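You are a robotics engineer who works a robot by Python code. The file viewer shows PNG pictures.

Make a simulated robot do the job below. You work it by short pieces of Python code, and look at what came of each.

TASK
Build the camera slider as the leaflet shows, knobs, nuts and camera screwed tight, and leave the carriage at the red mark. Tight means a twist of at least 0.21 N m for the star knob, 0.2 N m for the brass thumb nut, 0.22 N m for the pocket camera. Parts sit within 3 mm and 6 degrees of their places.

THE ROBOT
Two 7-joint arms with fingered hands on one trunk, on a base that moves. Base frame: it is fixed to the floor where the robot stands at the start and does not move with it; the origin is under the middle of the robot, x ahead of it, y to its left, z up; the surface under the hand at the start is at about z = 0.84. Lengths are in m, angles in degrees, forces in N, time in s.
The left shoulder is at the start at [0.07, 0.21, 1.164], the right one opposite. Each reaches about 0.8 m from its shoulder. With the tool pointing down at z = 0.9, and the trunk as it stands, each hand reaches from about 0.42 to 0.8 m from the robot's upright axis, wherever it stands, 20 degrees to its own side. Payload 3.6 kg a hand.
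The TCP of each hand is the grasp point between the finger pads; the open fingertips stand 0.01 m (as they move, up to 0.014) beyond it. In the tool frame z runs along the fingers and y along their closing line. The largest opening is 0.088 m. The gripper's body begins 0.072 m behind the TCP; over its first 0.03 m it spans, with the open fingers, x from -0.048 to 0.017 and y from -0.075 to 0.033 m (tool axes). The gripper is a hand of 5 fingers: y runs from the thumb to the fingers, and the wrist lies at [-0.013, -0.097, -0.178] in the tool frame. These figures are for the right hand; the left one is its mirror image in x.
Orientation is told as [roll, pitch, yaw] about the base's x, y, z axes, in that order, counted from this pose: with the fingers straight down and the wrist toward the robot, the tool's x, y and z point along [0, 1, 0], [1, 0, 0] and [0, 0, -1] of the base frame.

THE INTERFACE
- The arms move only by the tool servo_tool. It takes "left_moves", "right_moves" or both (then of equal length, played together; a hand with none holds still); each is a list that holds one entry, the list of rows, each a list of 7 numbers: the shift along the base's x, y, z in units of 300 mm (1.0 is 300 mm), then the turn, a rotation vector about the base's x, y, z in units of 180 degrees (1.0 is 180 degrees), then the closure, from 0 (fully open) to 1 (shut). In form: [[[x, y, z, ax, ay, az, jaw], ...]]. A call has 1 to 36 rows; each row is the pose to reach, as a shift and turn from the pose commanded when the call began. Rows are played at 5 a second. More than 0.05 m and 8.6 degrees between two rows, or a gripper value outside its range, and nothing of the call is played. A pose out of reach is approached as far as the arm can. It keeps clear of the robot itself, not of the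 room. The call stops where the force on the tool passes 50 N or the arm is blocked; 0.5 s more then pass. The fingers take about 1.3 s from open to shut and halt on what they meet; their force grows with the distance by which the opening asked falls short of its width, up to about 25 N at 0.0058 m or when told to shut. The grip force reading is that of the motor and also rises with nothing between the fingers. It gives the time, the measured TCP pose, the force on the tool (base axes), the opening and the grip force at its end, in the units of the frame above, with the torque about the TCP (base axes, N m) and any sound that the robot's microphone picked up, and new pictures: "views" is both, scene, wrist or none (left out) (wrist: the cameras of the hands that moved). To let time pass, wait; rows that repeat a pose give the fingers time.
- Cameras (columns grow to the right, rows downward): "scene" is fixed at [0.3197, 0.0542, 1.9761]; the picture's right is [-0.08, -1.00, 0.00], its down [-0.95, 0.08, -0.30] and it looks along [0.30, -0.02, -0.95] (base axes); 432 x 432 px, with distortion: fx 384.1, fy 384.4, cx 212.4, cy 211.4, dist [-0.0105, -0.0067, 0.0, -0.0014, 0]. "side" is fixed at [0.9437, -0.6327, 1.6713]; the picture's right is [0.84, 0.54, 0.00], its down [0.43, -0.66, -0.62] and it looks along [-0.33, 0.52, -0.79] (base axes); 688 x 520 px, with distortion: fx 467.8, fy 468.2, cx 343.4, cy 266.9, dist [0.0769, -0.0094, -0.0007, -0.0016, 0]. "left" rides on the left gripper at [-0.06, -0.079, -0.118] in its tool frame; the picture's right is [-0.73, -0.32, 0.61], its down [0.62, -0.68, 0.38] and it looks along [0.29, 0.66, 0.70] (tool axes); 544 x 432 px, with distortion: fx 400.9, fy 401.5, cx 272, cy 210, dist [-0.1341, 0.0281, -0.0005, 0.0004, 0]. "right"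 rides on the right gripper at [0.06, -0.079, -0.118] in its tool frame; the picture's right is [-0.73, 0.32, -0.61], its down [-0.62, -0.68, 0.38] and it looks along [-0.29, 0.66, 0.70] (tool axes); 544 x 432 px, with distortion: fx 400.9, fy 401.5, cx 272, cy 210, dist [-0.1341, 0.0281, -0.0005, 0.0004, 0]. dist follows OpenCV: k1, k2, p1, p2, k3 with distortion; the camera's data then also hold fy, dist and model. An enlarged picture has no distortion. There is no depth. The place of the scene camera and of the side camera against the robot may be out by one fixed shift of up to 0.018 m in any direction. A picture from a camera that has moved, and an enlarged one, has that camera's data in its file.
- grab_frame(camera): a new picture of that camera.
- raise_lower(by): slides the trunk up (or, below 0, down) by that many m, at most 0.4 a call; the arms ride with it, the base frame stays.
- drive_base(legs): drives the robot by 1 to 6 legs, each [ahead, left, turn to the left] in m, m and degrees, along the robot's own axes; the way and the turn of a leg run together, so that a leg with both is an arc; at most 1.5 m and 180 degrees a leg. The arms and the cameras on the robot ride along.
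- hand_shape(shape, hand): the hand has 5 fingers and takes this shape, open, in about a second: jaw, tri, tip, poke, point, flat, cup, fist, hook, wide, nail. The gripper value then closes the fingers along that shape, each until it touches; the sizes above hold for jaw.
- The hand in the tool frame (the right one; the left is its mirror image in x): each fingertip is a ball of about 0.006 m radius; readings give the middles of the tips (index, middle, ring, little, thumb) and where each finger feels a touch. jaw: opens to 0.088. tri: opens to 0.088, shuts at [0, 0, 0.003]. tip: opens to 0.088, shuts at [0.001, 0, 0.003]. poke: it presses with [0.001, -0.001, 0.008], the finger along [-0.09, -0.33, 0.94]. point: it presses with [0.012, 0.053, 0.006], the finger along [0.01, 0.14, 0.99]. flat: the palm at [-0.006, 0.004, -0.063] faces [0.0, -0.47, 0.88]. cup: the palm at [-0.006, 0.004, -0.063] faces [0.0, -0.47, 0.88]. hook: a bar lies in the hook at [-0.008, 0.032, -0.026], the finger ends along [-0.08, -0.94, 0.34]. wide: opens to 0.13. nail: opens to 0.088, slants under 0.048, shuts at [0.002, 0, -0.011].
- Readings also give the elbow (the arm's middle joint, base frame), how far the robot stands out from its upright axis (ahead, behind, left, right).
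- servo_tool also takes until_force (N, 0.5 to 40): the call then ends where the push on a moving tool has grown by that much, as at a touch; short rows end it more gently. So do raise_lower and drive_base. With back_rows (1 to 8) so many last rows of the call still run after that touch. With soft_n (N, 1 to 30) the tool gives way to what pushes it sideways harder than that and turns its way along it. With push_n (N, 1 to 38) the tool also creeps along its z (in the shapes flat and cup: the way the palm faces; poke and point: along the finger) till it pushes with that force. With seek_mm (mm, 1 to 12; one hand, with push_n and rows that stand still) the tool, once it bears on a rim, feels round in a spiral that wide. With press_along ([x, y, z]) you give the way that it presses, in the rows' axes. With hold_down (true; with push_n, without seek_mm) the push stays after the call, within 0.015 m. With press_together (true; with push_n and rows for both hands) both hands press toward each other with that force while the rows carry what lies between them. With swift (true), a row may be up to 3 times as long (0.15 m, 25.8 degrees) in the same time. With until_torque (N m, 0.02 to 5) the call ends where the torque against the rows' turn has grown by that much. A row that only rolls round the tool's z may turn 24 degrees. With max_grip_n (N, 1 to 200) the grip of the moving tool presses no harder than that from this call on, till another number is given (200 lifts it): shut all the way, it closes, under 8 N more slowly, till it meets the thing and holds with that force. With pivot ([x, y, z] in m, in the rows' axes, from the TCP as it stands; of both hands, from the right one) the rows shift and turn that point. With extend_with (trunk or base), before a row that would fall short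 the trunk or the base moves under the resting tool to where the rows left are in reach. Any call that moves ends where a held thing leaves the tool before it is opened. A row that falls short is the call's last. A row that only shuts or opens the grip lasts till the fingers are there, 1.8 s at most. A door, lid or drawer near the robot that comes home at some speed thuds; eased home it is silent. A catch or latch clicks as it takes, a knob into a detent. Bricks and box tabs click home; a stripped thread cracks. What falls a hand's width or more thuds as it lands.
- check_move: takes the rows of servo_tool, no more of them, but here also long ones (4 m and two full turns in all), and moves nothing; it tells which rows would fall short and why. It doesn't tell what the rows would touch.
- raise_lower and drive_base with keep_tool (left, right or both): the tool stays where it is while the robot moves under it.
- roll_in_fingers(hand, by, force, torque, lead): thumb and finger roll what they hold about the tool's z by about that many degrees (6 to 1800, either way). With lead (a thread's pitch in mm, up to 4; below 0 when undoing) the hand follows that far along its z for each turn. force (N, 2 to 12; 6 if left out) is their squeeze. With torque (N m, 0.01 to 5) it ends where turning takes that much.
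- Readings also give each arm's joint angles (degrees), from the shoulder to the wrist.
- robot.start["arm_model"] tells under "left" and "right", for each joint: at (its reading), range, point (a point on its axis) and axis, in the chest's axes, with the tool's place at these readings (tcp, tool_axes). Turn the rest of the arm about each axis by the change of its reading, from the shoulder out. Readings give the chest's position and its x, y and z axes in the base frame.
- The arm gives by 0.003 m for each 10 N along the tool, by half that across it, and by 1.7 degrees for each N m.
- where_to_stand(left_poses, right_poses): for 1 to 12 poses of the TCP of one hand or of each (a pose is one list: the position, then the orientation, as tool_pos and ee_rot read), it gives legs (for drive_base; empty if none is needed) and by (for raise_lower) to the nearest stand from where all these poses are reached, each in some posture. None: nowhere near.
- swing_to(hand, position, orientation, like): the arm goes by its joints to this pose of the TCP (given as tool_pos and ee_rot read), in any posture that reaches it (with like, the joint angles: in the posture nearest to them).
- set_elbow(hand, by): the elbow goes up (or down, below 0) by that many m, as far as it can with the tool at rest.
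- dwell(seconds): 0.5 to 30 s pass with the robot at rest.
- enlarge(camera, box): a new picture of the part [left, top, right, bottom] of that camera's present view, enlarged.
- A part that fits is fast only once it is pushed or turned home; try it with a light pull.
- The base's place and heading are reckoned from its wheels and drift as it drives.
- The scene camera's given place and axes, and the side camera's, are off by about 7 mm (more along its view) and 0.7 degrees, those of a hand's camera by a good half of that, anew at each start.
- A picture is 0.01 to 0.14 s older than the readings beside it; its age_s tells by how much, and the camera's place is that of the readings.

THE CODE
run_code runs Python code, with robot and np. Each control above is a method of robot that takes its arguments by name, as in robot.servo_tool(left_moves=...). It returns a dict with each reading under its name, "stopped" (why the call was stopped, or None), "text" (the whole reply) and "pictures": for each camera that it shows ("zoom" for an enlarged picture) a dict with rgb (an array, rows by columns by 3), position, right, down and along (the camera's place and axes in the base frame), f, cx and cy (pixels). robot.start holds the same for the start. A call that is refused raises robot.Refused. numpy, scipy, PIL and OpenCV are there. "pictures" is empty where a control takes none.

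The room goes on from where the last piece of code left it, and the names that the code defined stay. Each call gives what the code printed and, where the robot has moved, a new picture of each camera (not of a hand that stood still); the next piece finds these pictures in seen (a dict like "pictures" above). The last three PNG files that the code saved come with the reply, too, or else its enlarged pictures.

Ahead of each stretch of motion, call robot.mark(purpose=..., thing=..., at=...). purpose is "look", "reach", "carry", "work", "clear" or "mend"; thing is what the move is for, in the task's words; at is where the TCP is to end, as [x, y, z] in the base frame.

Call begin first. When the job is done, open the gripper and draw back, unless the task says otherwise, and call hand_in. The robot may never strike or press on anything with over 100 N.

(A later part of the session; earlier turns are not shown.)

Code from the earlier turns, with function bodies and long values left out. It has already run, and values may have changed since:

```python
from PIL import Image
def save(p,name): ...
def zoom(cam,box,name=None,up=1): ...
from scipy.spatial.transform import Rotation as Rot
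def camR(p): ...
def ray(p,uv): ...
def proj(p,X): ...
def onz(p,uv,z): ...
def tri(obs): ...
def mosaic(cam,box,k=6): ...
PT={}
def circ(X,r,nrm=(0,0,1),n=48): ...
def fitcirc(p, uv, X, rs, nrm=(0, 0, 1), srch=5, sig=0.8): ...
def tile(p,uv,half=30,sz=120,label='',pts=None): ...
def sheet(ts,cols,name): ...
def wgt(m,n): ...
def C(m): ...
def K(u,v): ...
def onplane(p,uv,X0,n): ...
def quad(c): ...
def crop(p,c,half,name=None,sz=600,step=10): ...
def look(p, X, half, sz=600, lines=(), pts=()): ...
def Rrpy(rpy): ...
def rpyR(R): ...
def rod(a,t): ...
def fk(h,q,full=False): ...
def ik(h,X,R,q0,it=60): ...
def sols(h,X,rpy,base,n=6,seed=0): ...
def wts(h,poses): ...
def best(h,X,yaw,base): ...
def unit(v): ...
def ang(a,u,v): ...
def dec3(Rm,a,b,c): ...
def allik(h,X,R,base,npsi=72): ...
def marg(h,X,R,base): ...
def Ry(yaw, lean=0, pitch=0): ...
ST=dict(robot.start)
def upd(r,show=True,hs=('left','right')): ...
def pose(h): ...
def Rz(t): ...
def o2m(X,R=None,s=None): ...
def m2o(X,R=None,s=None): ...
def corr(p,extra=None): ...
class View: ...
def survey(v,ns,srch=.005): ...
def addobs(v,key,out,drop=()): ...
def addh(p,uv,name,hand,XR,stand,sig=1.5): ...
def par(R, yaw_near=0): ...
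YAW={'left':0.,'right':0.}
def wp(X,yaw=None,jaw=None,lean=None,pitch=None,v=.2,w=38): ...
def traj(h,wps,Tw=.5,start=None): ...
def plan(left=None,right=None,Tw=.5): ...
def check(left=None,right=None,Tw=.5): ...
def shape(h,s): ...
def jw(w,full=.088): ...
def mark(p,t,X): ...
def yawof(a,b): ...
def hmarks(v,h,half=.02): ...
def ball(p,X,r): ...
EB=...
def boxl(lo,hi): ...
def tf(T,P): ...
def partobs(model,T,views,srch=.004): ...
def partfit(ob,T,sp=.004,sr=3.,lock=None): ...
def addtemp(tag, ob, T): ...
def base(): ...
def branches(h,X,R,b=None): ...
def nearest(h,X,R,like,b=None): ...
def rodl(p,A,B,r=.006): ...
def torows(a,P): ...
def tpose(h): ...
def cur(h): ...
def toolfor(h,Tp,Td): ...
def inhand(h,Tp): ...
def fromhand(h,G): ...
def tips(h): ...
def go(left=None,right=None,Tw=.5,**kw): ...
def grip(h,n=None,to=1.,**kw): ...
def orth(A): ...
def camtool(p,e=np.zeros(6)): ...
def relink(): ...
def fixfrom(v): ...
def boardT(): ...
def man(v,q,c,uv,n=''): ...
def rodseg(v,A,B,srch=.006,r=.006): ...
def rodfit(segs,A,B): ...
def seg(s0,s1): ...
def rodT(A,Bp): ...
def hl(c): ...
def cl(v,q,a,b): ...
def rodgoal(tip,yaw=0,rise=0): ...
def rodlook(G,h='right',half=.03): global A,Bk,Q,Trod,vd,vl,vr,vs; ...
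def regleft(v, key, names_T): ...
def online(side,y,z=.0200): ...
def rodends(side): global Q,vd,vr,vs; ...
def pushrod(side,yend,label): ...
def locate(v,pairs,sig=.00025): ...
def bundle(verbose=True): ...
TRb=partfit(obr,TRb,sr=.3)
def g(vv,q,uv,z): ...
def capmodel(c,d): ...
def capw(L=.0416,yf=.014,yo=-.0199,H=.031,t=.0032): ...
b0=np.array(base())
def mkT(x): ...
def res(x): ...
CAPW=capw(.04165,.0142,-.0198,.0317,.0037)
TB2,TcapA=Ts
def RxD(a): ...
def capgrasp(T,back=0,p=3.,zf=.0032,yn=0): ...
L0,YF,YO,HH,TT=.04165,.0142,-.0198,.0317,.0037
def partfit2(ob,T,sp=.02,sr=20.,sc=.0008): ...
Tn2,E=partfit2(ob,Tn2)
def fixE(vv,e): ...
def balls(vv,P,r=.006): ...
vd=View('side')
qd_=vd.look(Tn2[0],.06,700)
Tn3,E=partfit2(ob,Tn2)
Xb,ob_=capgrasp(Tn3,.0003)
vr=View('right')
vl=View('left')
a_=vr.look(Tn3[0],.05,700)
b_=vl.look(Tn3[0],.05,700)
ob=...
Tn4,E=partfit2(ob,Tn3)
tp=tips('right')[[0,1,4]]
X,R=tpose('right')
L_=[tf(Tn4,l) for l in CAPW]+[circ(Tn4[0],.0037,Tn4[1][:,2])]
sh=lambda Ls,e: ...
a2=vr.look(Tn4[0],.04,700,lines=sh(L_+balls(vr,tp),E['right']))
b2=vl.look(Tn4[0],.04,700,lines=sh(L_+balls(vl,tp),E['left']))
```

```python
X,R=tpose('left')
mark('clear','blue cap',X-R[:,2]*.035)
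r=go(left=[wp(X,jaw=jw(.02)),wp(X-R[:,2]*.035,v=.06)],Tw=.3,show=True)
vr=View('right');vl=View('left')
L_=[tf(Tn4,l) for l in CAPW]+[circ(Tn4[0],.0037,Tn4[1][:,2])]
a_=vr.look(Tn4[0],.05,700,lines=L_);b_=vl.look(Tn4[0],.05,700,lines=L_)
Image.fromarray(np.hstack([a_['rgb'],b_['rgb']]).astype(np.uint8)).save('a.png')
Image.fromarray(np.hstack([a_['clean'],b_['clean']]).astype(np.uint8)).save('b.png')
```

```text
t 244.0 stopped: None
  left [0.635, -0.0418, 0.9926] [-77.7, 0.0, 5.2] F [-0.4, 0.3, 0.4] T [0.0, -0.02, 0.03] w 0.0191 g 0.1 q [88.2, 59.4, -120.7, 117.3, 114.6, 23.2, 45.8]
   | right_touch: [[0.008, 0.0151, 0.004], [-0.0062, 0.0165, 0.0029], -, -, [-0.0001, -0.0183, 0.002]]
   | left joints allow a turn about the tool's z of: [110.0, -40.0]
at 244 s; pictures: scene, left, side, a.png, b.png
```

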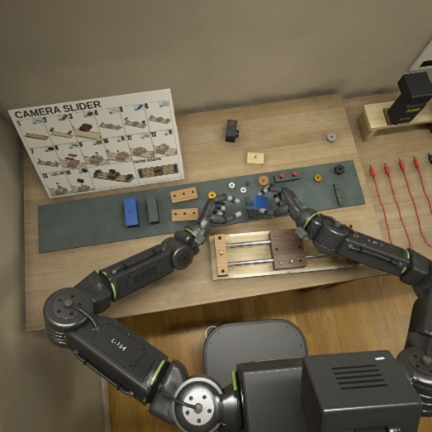

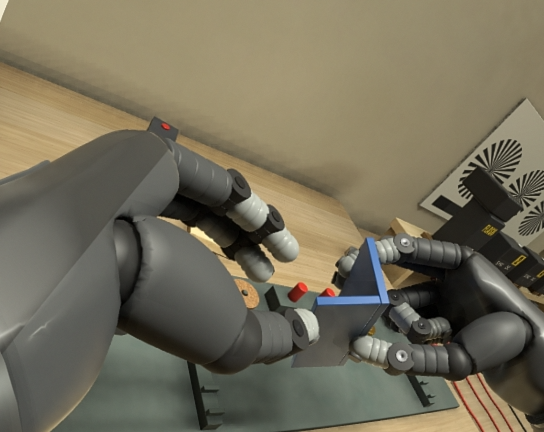

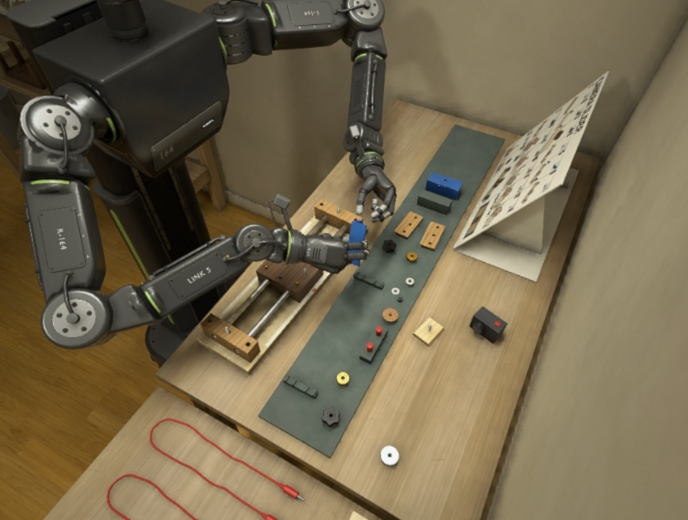

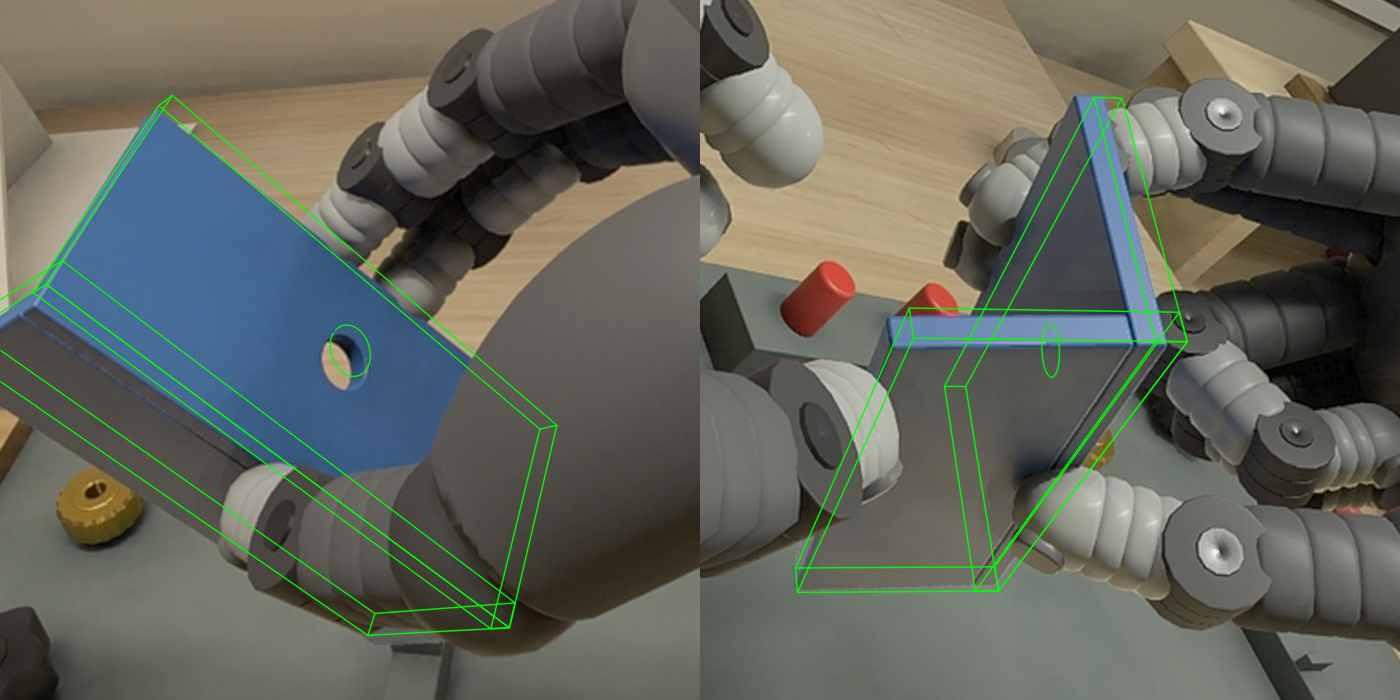

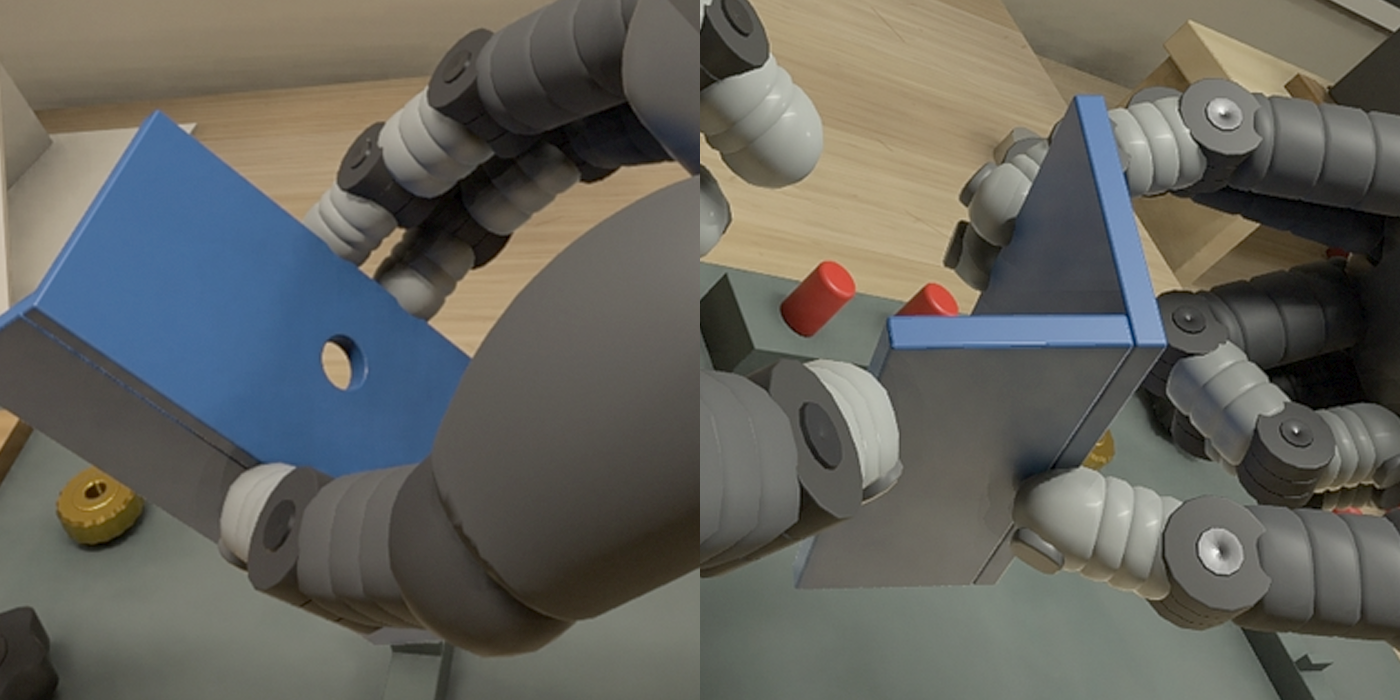

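```python
ob=[man(vr,a_,[0,0,0],(344,362),'h'),man(vr,a_,[-L0,YF,0],(158,110),'a'),man(vr,a_,[-L0,YO,0],(36,305),'b'),
man(vl,b_,[-L0,YF,0],(403,96),'a'),man(vl,b_,[-L0,YF,-TT],(376,97),'a2'),man(vl,b_,[-L0,YO,0],(466,346),'b'),man(vl,b_,[-L0,YO,-HH],(191,349),'c'),man(vl,b_,[-L0,YO+TT,-HH],(189,317),'c2'),man(vl,b_,[L0,YO,-TT],(274,584),'d'),man(vl,b_,[L0,YO,0],(297,584),'d2'),man(vl,b_,[L0,YO,-HH],(95,588),'e')]
Tn5,E=partfit2(ob,Tn4)
fixE(vr,E['right']);fixE(vl,E['left'])
tp=tips('right')[[0,1,4]];print((tp-Tn5[0])@Tn5[1]*1e3)
GcapR=inhand('right',Tn5);print(GcapR)
Td=(PT['sR']+[0,-.002,.046],Rz(np.radians(-.19)))
YAW['right']=45;Xn,o=toolfor('right',Tn5,Td);print(Xn,o)
X0=cur('right')[:3]
WR=[wp(X0+[-.01,-.05,.02],yaw=10,lean=45,pitch=-8,v=.12),wp(Xn+[.01,.02,.025],v=.15,w=36,**o),wp(Xn,v=.07)]
def capgraspL(T,back=0,p=3.,zf=.0036,yn=0): return capgrasp(T,back,p,zf,yn)
XA,oA_=capgraspL(TcapA,.03,yn=90);print(XA,oA_)
X1=cur('left')[:3]
WL=[wp(X1+[0,.06,.02],v=.12,lean=-65),wp([.65,.19,1.0],yaw=55,lean=-15,v=.2),wp(XA+[0,0,.03],jaw=jw(.05),v=.15,**oA_),wp(XA,v=.07)]
r=check(left=WL,right=WR)
```

```text
part at [ 0.6529 -0.1123  0.9775] rpy [ 24.4   55.21 -73.76] cam err {'left': [-0.6, -0.2, -0.4], 'right': [0.6, 0.2, 0.4]} res {'rih': [0.08, -0.3], 'ria': [-0.01, 0.21], 'rib': [-0.08, 0.02], 'lea': [0.08, 0.2], 'lea2': [-0.08, 0.04], 'leb': [0.2, -0.09], 'lec': [0.05, -0.15], 'lec2': [-0.18, 0.01], 'led': [-0.08, 0.03], 'led2': [-0.05, -0.07], 'lee': [0.08, 0.1]}
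right true [ 0.651  -0.1129  0.9775]
left true [ 0.6357 -0.0404  0.992 ]
[[ -7.8538  18.2741  -4.1205]
 [  8.0401  18.5568  -2.7195]
 [ -0.2195 -25.2922  -2.0503]]
(array([0.0001, 0.0018, 0.0008]), array([[-0.9993,  0.0329, -0.0192],
       [ 0.033 ,  0.9994, -0.0045],
       [ 0.019 , -0.0052, -0.9998]]))
[ 0.5313 -0.3762  0.9644] {'yaw': np.float64(87.92165103036592), 'lean': np.float64(-1.0987839717909416), 'pitch': np.float64(0.2594737915297835)}
[0.6878 0.261  0.9105] {'yaw': np.float64(93.66606909909939), 'lean': np.float64(-6.799072002259639e-16), 'pitch': np.float64(-3.0000001032803842)}
23 rows: left hand would fall short: row 6, 7, 8, 9, 10, 11, 12, 13, 14, 15, 16, 17, 18, 19, 20, 21, 22, 23 (row 6: joint 3, 5 at its end (1 is at the shoulder); short by 0.009 m and 4.0 degrees; another posture of the arm reaches the last pose; with extend_with the robot looks for a place from which the rows are in reach)
left fingertips at the last pose, as now bent (base frame): [[0.695, 0.276, 0.909], [0.68, 0.275, 0.91], [0.667, 0.249, 0.959], [0.657, 0.247, 0.964], [0.69, 0.242, 0.908]]
right fingertips at the last pose, as now bent (base frame): [[0.524, -0.358, 0.961], [0.539, -0.357, 0.963], [0.551, -0.382, 1.021], [0.561, -0.384, 1.025], [0.53, -0.401, 0.963]]
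at 244 s; pictures: scene, side
```

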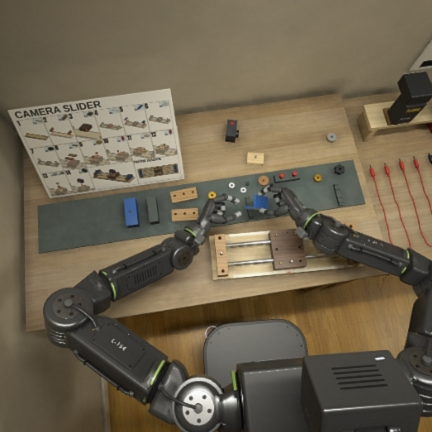

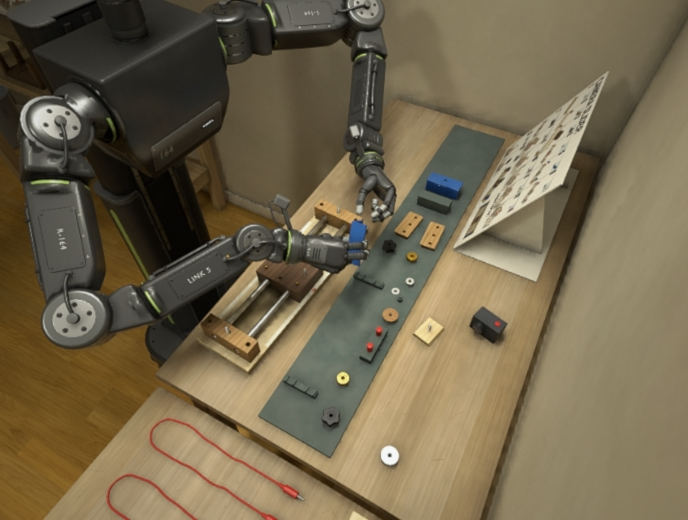

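```python
mark('carry','blue cap',Xn)
r=go(right=WR)
vr=View('right');vd=View('side');Tn=fromhand('right',GcapR)
L_=[tf(Tn,l) for l in CAPW]+[circ(Tn[0],.0037,Tn[1][:,2]),circ(PT['sR'],.003)]
a_=vr.look(Tn[0]+[0,0,-.02],.06,700,lines=L_);b_=vd.look(Tn[0]+[0,0,-.02],.07,700,lines=L_)
Image.fromarray(np.hstack([a_['rgb'],b_['rgb']]).astype(np.uint8)).save('a.png')
Image.fromarray(np.hstack([a_['clean'],b_['clean']]).astype(np.uint8)).save('b.png')
```

```text
t 248.5 stopped: None
  right [0.5322, -0.3788, 0.9672] [-1.0, 0.1, 87.6] F [0.2, -0.3, -0.1] T [0.0, -0.01, 0.01] w 0.0291 g 5.8 q [81.7, 78.6, -87.0, 116.4, 116.3, -63.2, -58.7]
   | right_touch: [[0.0083, 0.0162, 0.0038], [-0.0069, 0.0159, 0.0029], -, -, [0.0015, -0.018, 0.0019]]
   | right joints allow a turn about the tool's z of: [90.0, -70.0]
at 248 s; pictures: scene, right, side, a.png, b.png
```

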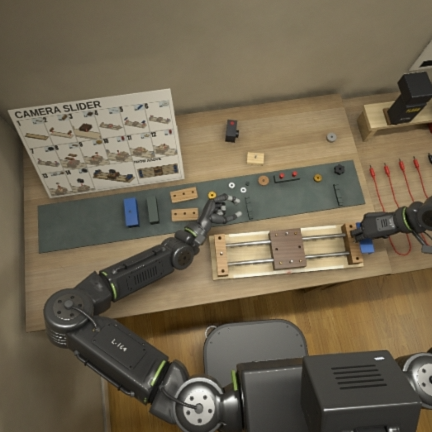

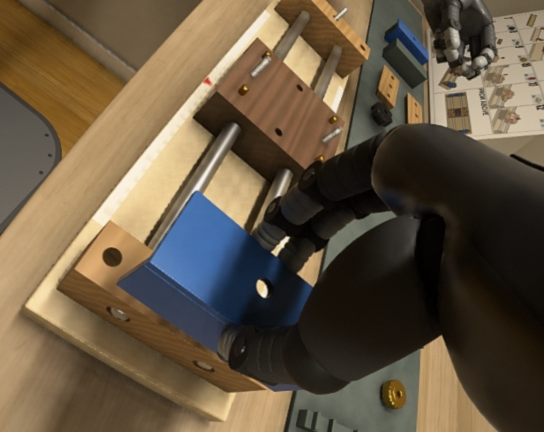

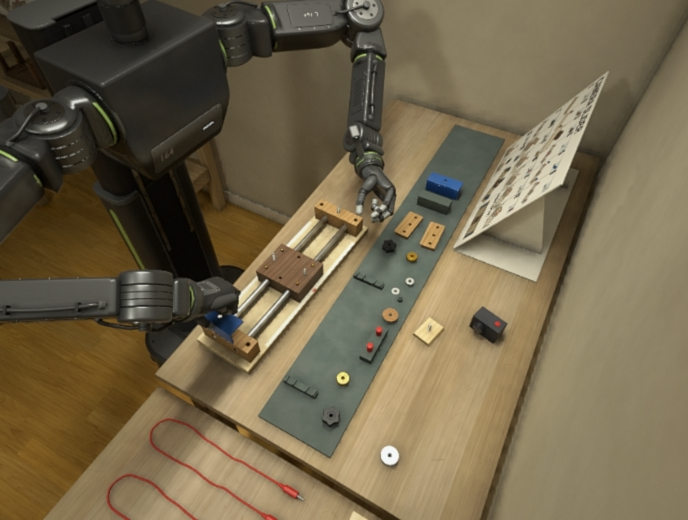

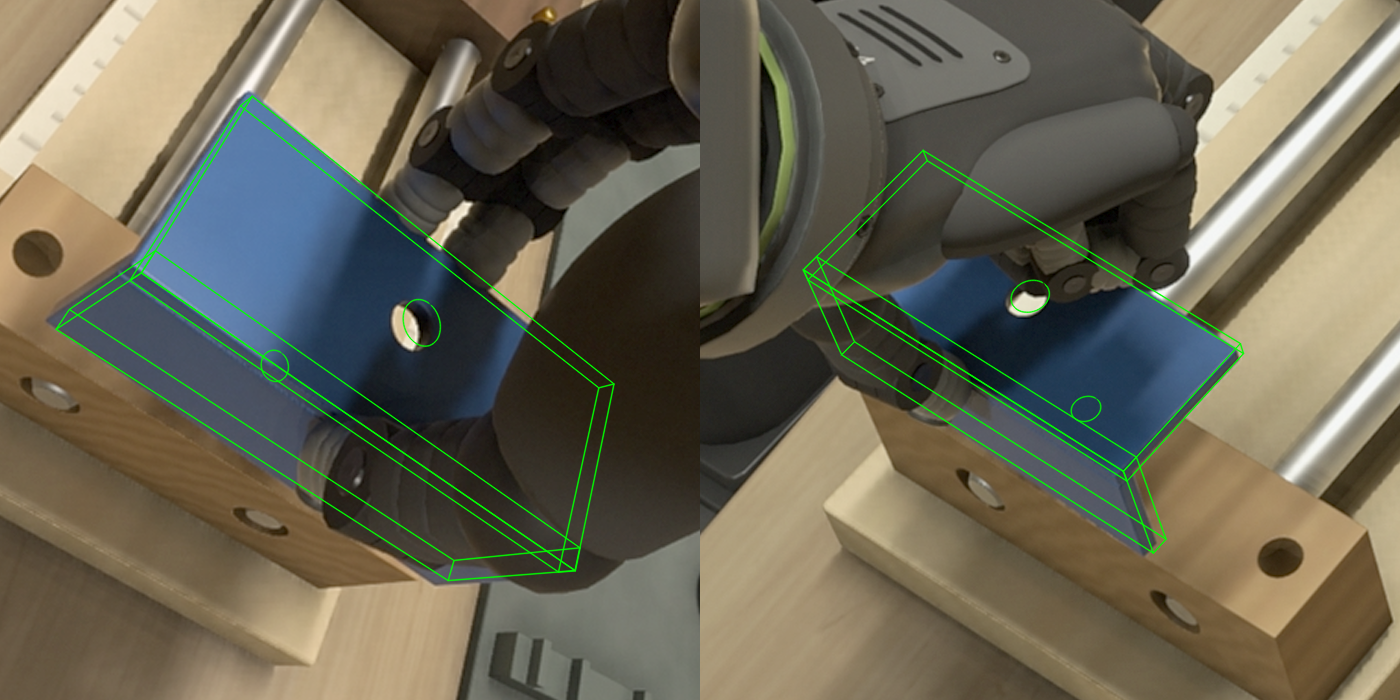

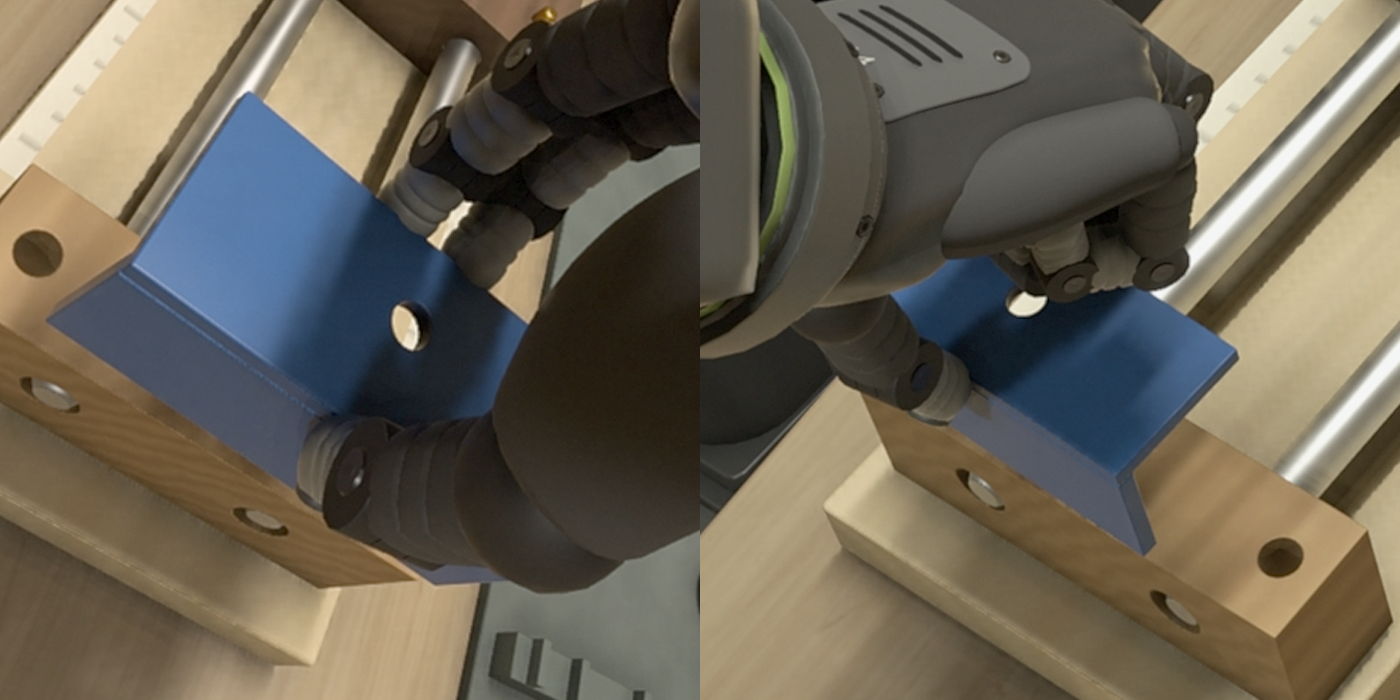

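```python
print(EB)
uvn,_,_,_,_=vr.fit(tf(TRb,[-.047,0,0]),.0045,.004);uvf,_,_,_,_=vd.fit(tf(TRb,[.047,0,0]),.0045,.004)
print('side far hole',onz(vd.c(),uvf,TRb[0][2])-tf(TRb,[.047,0,0]),'hand near hole',onz(vr.c(),uvn,TRb[0][2])-tf(TRb,[-.047,0,0]),TRb)
ob=[man(vr,a_,[0,0,0],(410,325),'h'),man(vr,a_,[-L0,YF,0],(249,92),'a'),man(vr,a_,[-L0,YO,0],(131,264),'b'),man(vr,a_,[-L0,YO,-HH],(48,320),'c'),man(vr,a_,[L0,YO,-HH],(438,585),'e'),
man(vd,b_,[0,0,0],(327,299),'h'),man(vd,b_,[L0,YF,0],(536,349),'f'),man(vd,b_,[L0,YO,0],(415,479),'d'),man(vd,b_,[L0,YO,-HH],(443,557),'e')]
T6,E=partfit2(ob,Tn)
print('near hole with cam err',onz(vr.c(),uvn,TRb[0][2]-E['right'][2])+E['right']-tf(TRb,[-.047,0,0]))
fixE(vr,E['right']);tp=tips('right')[[0,1,4]];print((tp-T6[0])@T6[1]*1e3)
```

```text
{'f': ([0.047, 0, 0], (0, 0, 1), 0.0045), 'm': ([0, 0, 0], (0, 0, 1), 0.0037), 'n': ([-0.047, 0, 0], (0, 0, 1), 0.0045), 'rf': ([0.027, -0.015, -0.02], (0, -1, 0), 0.0066), 'rn': ([-0.027, -0.015, -0.02], (0, -1, 0), 0.0066), 'lf': ([0.027, 0.015, -0.02], (0, 1, 0), 0.0066), 'ln': ([-0.027, 0.015, -0.02], (0, 1, 0), 0.0066)}
side far hole [-0.0001 -0.     -0.    ] hand near hole [-0.0001 -0.0004  0.    ] (array([ 0.5319, -0.3717,  0.9005]), array([[ 1.    ,  0.0011, -0.0008],
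       [-0.0011,  1.    ,  0.    ],
       [ 0.0008, -0.    ,  1.    ]]))
part at [ 0.5313 -0.3762  0.9642] rpy [ 0.57  0.13 -2.09] cam err {'right': [0.5, 0.2, -0.1]} res {'rih': [0.48, -0.28], 'ria': [-0.08, 0.13], 'rib': [-0.01, 0.07], 'ric': [0.02, 0.1], 'rie': [-0.37, -0.0], 'sih': [0.01, -0.09], 'sif': [-0.28, 0.33], 'sid': [-0.18, -0.39], 'sie': [0.4, 0.14]}
near hole with cam err [ 0.0003 -0.0003  0.    ]
right true [ 0.5315 -0.3776  0.9652]
[[ -8.0819  18.4065  -4.0723]
 [  7.7971  19.1358  -2.6635]
 [ -0.2891 -24.7911  -0.2384]]
at 248 s; pictures: 746_zoom.png
```

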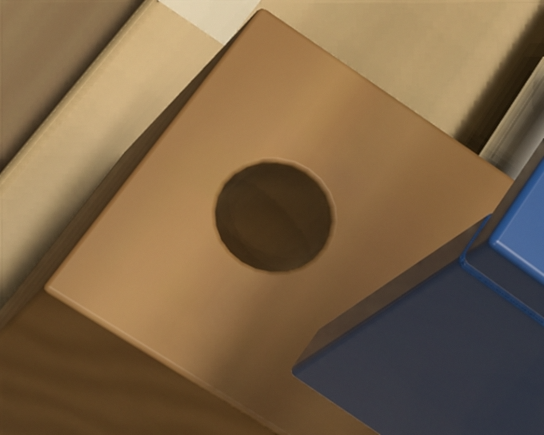

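```python
GcapR=inhand('right',T6)
SR=PT['sR']+[.0002,.0002,.0005]
Td=(SR+[0,0,.007],Rz(np.radians(-.1)));Xn,o=toolfor('right',T6,Td);print(Xn,o)
r=go(right=[wp(Xn+[0,-.0015,.02],v=.06,**o),wp(Xn,v=.05)],Tw=.4)
vr=View('right');vd=View('side');Tn=fromhand('right',GcapR)
L_=[tf(Tn,l) for l in CAPW]+[circ(Tn[0],.0037,Tn[1][:,2]),circ(SR,.003)]
a_=vr.look(Tn[0]+[-.01,0,-.01],.05,700,lines=L_);b_=vd.look(Tn[0]+[.01,0,-.01],.055,700,lines=L_)
Image.fromarray(np.hstack([a_['rgb'],b_['rgb']]).astype(np.uint8)).save('a.png')
Image.fromarray(np.hstack([a_['clean'],b_['clean']]).astype(np.uint8)).save('b.png')
```

```text
[ 0.5318 -0.3736  0.9262] {'yaw': np.float64(89.5772019626915), 'lean': np.float64(-1.152120973056436), 'pitch': np.float64(0.7585498039550176)}
t 250.0 stopped: None
  right [0.5312, -0.376, 0.9267] [-1.3, 0.6, 89.7] F [0.1, 0.1, -0.8] T [0.01, 0.04, -0.01] w 0.0306 g 6.3 q [77.0, 76.7, -88.9, 115.1, 113.7, -59.2, -62.6]
   | right_touch: [[0.0082, 0.0157, 0.0035], [-0.0071, 0.0162, 0.0026], -, -, [0.0002, -0.0183, 0.0022]]
   | right joints allow a turn about the tool's z of: [100.0, -100.0]
at 250 s; pictures: scene, right, side, a.png, b.png
```

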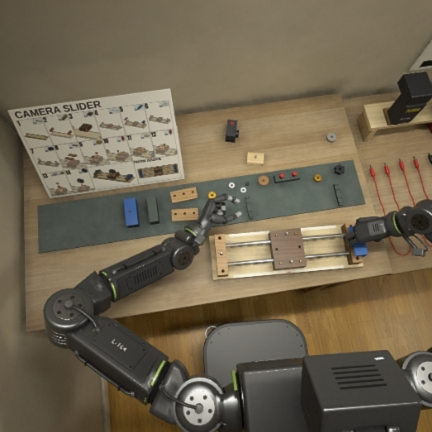

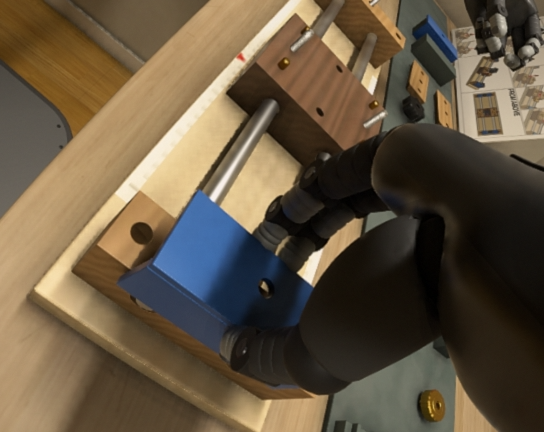

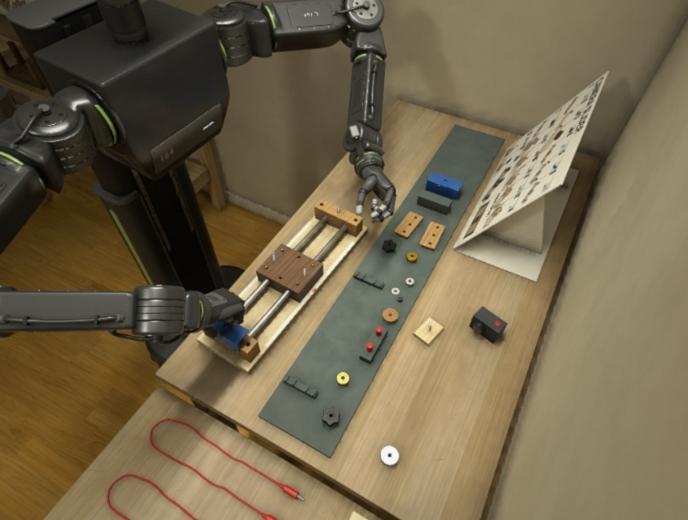

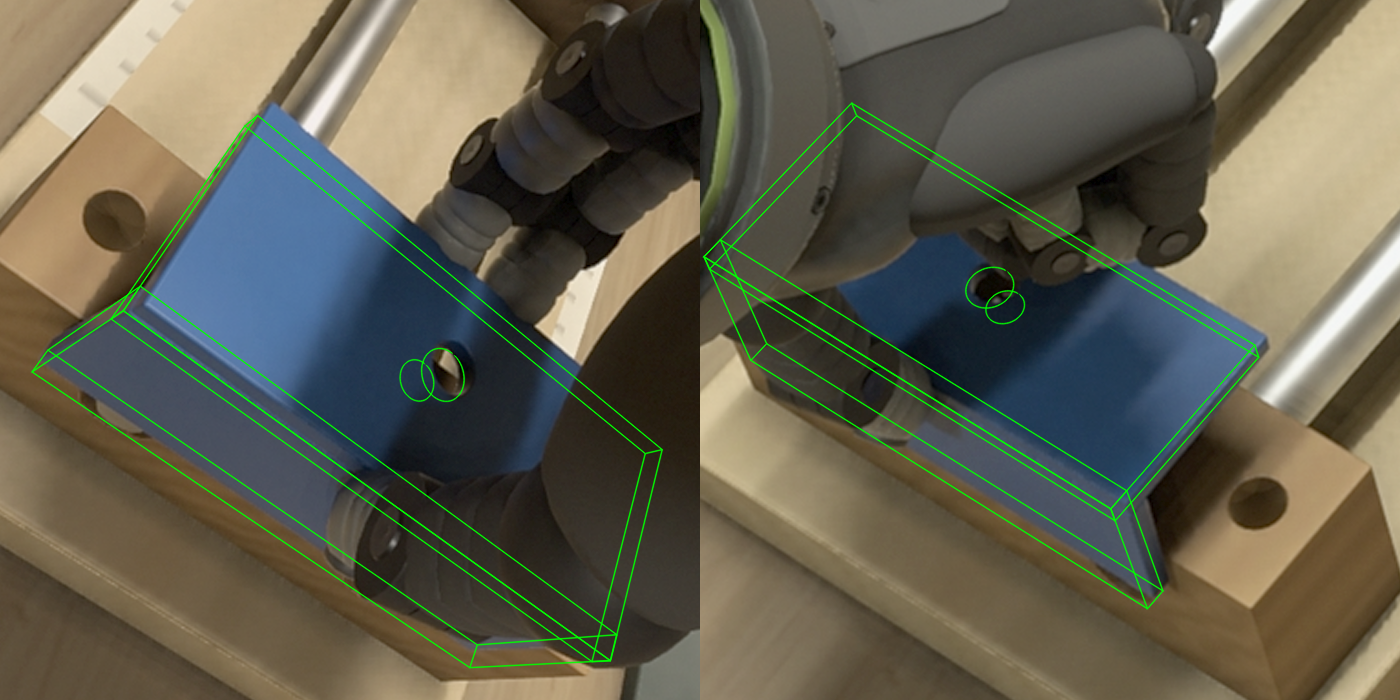

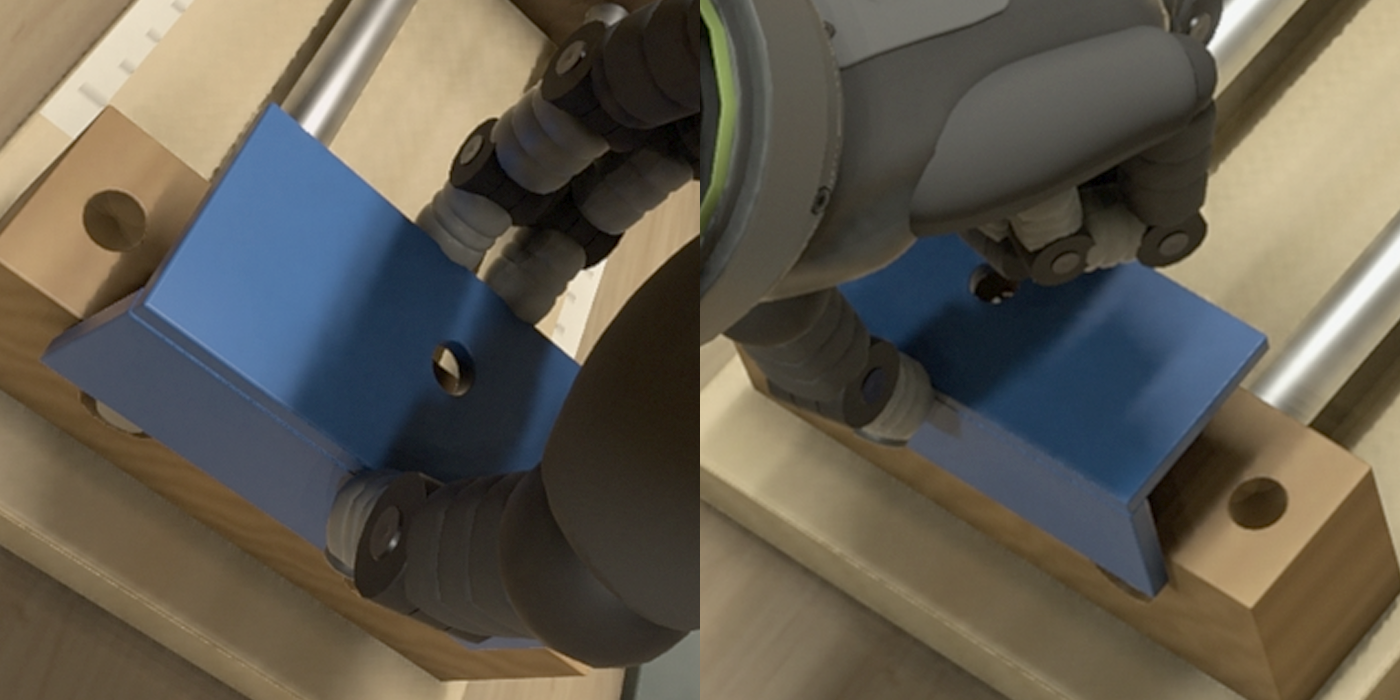

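```python
uvn,_,_,_,_=vr.fit(tf(TRb,[-.047,0,0]),.0045,.004)
ob=[man(vr,a_,[0,0,0],(454,368),'h'),man(vr,a_,[-L0,YF,0],(274,103),'a'),man(vr,a_,[-L0,YO,0],(143,303),'b'),man(vr,a_,[-L0,YO,-HH],(42,359),'c'),
man(vd,b_,[0,0,0],(294,283),'h'),man(vd,b_,[L0,YF,0],(566,337),'f'),man(vd,b_,[L0,YO,0],(426,503),'d'),man(vd,b_,[L0,YO,-HH],(453,598),'e')]
T6,E=partfit2(ob,Tn)
print('near hole with cam err',onz(vr.c(),uvn,TRb[0][2]-E['right'][2])+E['right']-tf(TRb,[-.047,0,0]), 'hole-stud',T6[0]-SR)
fixE(vr,E['right'])
```

```text
part at [ 0.5317 -0.3723  0.9264] rpy [0.61 2.58 1.26] cam err {'right': [-0.1, -0.4, -0.1]} res {'rih': [0.13, -0.31], 'ria': [-0.08, 0.14], 'rib': [0.14, 0.16], 'ric': [-0.22, 0.04], 'sih': [0.22, -0.51], 'sif': [-0.24, 0.18], 'sid': [-0.18, 0.24], 'sie': [0.23, 0.08]}
near hole with cam err [ 0.0006 -0.0001  0.    ] hole-stud [ 0.0002 -0.      0.0083]
right true [ 0.5317 -0.3733  0.9267]
at 250 s; pictures: 753_zoom.png
```

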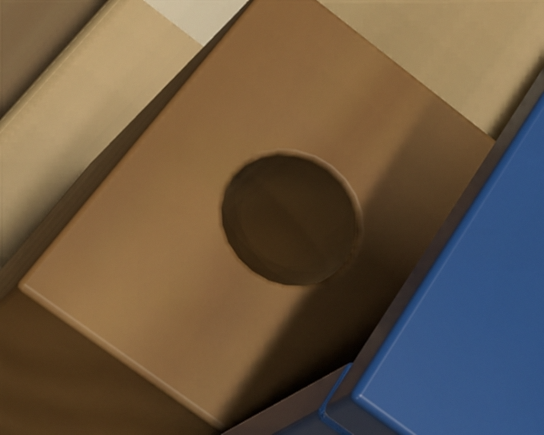

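```python
GcapR=inhand('right',T6)
Td=(np.r_[SR[:2],.915],Rz(np.radians(-.1)));Xn,o=toolfor('right',T6,Td)
Xe=Xn+[0,0,-.0095]
mark('carry','blue cap',Xe)
r=go(right=[wp(Xn,v=.02,**o),wp(Xe,v=.02)],Tw=.3,until_force=2.5)
vr=View('right');vd=View('side');Tn=(np.r_[SR[:2],.9042],Rz(np.radians(-.1)))
L_=[tf(Tn,l) for l in CAPW]+[circ(Tn[0],.0037,Tn[1][:,2]),circ(SR,.003)]
a_=vr.look(Tn[0]+[-.01,0,-.0],.05,700,lines=L_);b_=vd.look(Tn[0]+[.01,0,-.0],.055,700,lines=L_)
Image.fromarray(np.hstack([a_['rgb'],b_['rgb']]).astype(np.uint8)).save('a.png')
```

```text
t 251.9 stopped: None
  right [0.5309, -0.373, 0.9054] [-3.6, 1.3, 88.6] F [0.2, 1.0, -0.1] T [0.05, 0.02, 0.01] w 0.0303 g 6.4 q [74.4, 77.2, -90.1, 116.3, 109.8, -54.1, -62.5]
   | right_touch: [[0.0073, 0.017, 0.0034], [-0.0073, 0.0171, 0.0034], -, -, [0.0008, -0.0173, 0.0023]]
   | right joints allow a turn about the tool's z of: [100.0, -150.0]
at 252 s; pictures: scene, right, side, a.png
```

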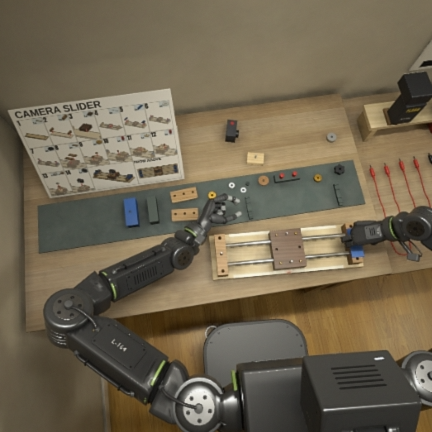

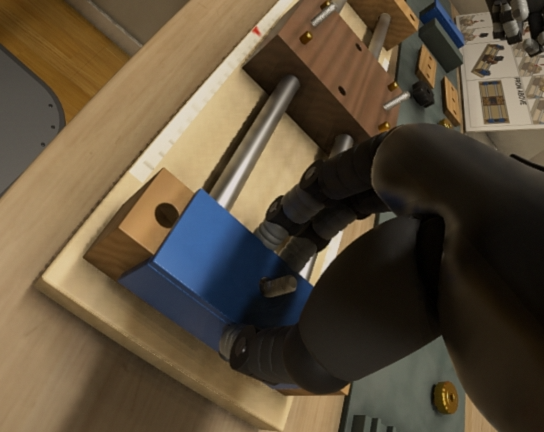

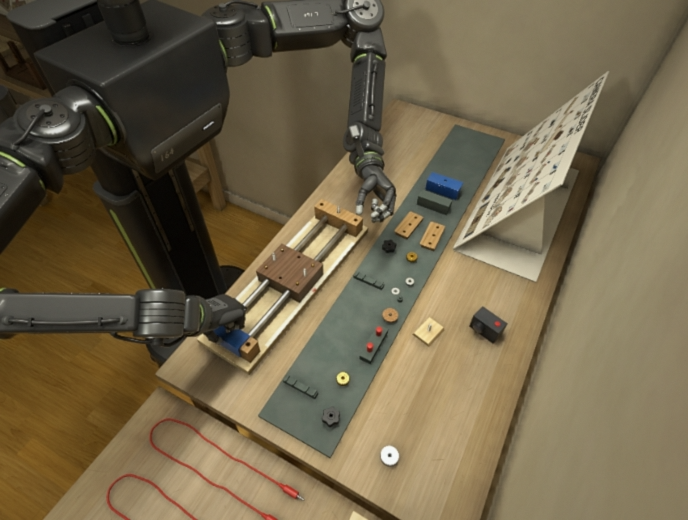

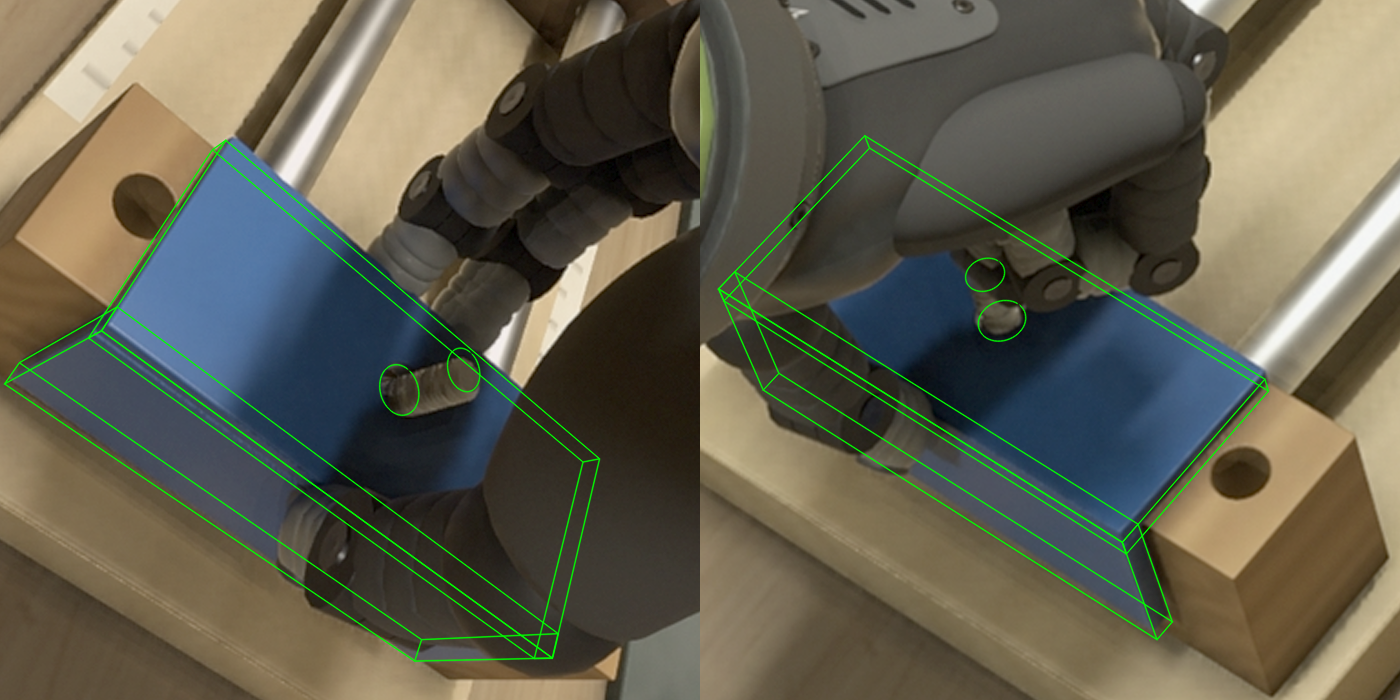

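```python
X1=cur('left')[:3]
XA,oA_=capgraspL(TcapA,.0,yn=90)
for name,WL in {
 'a':[wp([.65,.07,1.0],yaw=-12,lean=-40,v=.15),wp([.67,.19,.98],yaw=10,lean=0,v=.2),wp(XA+[0,0,.05],jaw=jw(.05),v=.15,**oA_),wp(XA,v=.07)],
 'b':[wp([.66,.12,1.0],yaw=-10,lean=-35,v=.15),wp([.68,.25,.96],yaw=30,lean=0,v=.2),wp(XA+[0,0,.04],jaw=jw(.05),v=.15,**oA_),wp(XA,v=.07)],
 }.items():
    print(name);r=check(left=WL)
for p in(-3,0,3,6,10): print(p,[int(marg('left',XA,Ry(93.7,0,p),b0+[0,0,0,dz])) for dz in(0,.05,.1,.15,.2)])
```

```text
a
29 rows: every row is in reach
left fingertips at the last pose, as now bent (base frame): [[0.694, 0.277, 0.878], [0.679, 0.276, 0.879], [0.666, 0.251, 0.928], [0.656, 0.249, 0.933], [0.689, 0.244, 0.878]]
b
27 rows: every row is in reach
left fingertips at the last pose, as now bent (base frame): [[0.694, 0.277, 0.878], [0.679, 0.276, 0.879], [0.666, 0.251, 0.928], [0.656, 0.249, 0.933], [0.689, 0.244, 0.878]]
-3 [5, 5, 7, 11, 15]
0 [6, 7, 9, 13, 17]
3 [6, 7, 11, 13, 17]
6 [7, 8, 12, 15, 19]
10 [8, 11, 14, 18, 21]
at 252 s; pictures: scene, side
```

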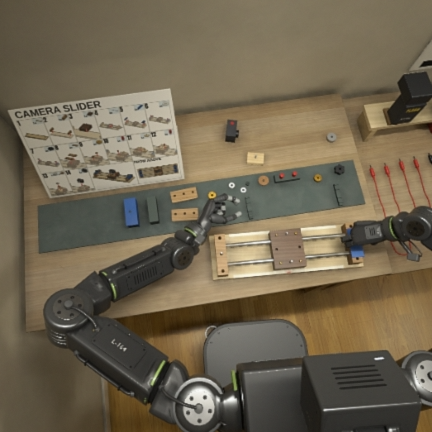

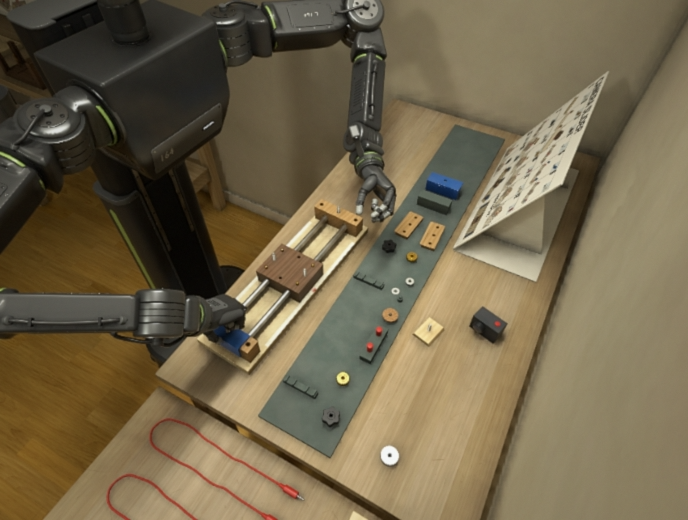

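```python
X0=cur('right')[:3]
mark('clear','blue cap',X0+[0,0,.03])
r=go(right=[wp(X0,jaw=jw(.046)),wp(X0+[0,0,.03],v=.07)],Tw=.3,show=False)
XAh=XA+[0,0,.022]
WL=[wp([.66,.12,1.0],yaw=-10,lean=-35,v=.15),wp([.68,.25,.96],yaw=30,lean=0,v=.2),wp(XAh+[0,0,.02],jaw=jw(.05),v=.15,**oA_),wp(XAh,v=.07)]
WR=[wp(X0+[.03,.02,.07],v=.1),wp([.70,-.2,.96],yaw=45,lean=0,pitch=0,v=.1)]
mark('reach','blue cap',XAh)
r=go(left=WL,right=WR)
vl=View('left');vd=View('side');vs=View('scene');vr=View('right')
out,ts=survey(vl,['capA','rn_l','rn_m','rf_l'],.004);sheet(ts,4,'c.png')
L_=[tf(TcapA,l) for l in CAPW]+[circ(TcapA[0],.0037)]
a_=vl.look(TcapA[0],.055,700,lines=L_)
TcR=(np.r_[SR[:2],.9042],Rz(np.radians(-.1)));b_=vd.look(TcR[0],.065,700,lines=[tf(TcR,l) for l in CAPW]+[circ(SR,.003)])
Image.fromarray(np.hstack([a_['rgb'],b_['rgb']]).astype(np.uint8)).save('a.png')
```

```text
t 259.5 stopped: None
  left [0.6868, 0.2614, 0.9053] [-0.2, -2.8, 93.7] F [-0.4, 0.3, -0.3] T [-0.01, 0.01, -0.01] w 0.0495 g 0.0 q [108.7, 36.6, -142.0, 81.8, 82.3, -80.6, 137.3]
  right [0.7003, -0.2, 0.9605] [0.0, 0.2, 45.0] F [0.0, -0.4, -0.2] T [-0.03, 0.02, 0.02] w 0.0458 g 0.0 q [87.6, 39.0, -93.7, 96.5, 77.4, -49.3, 16.6]
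   | left joints allow a turn about the tool's z of: [100.0, -10.0]
   | right joints allow a turn about the tool's z of: [130.0, -70.0]
at 260 s; pictures: scene, right, left, side, c.png, a.png
```

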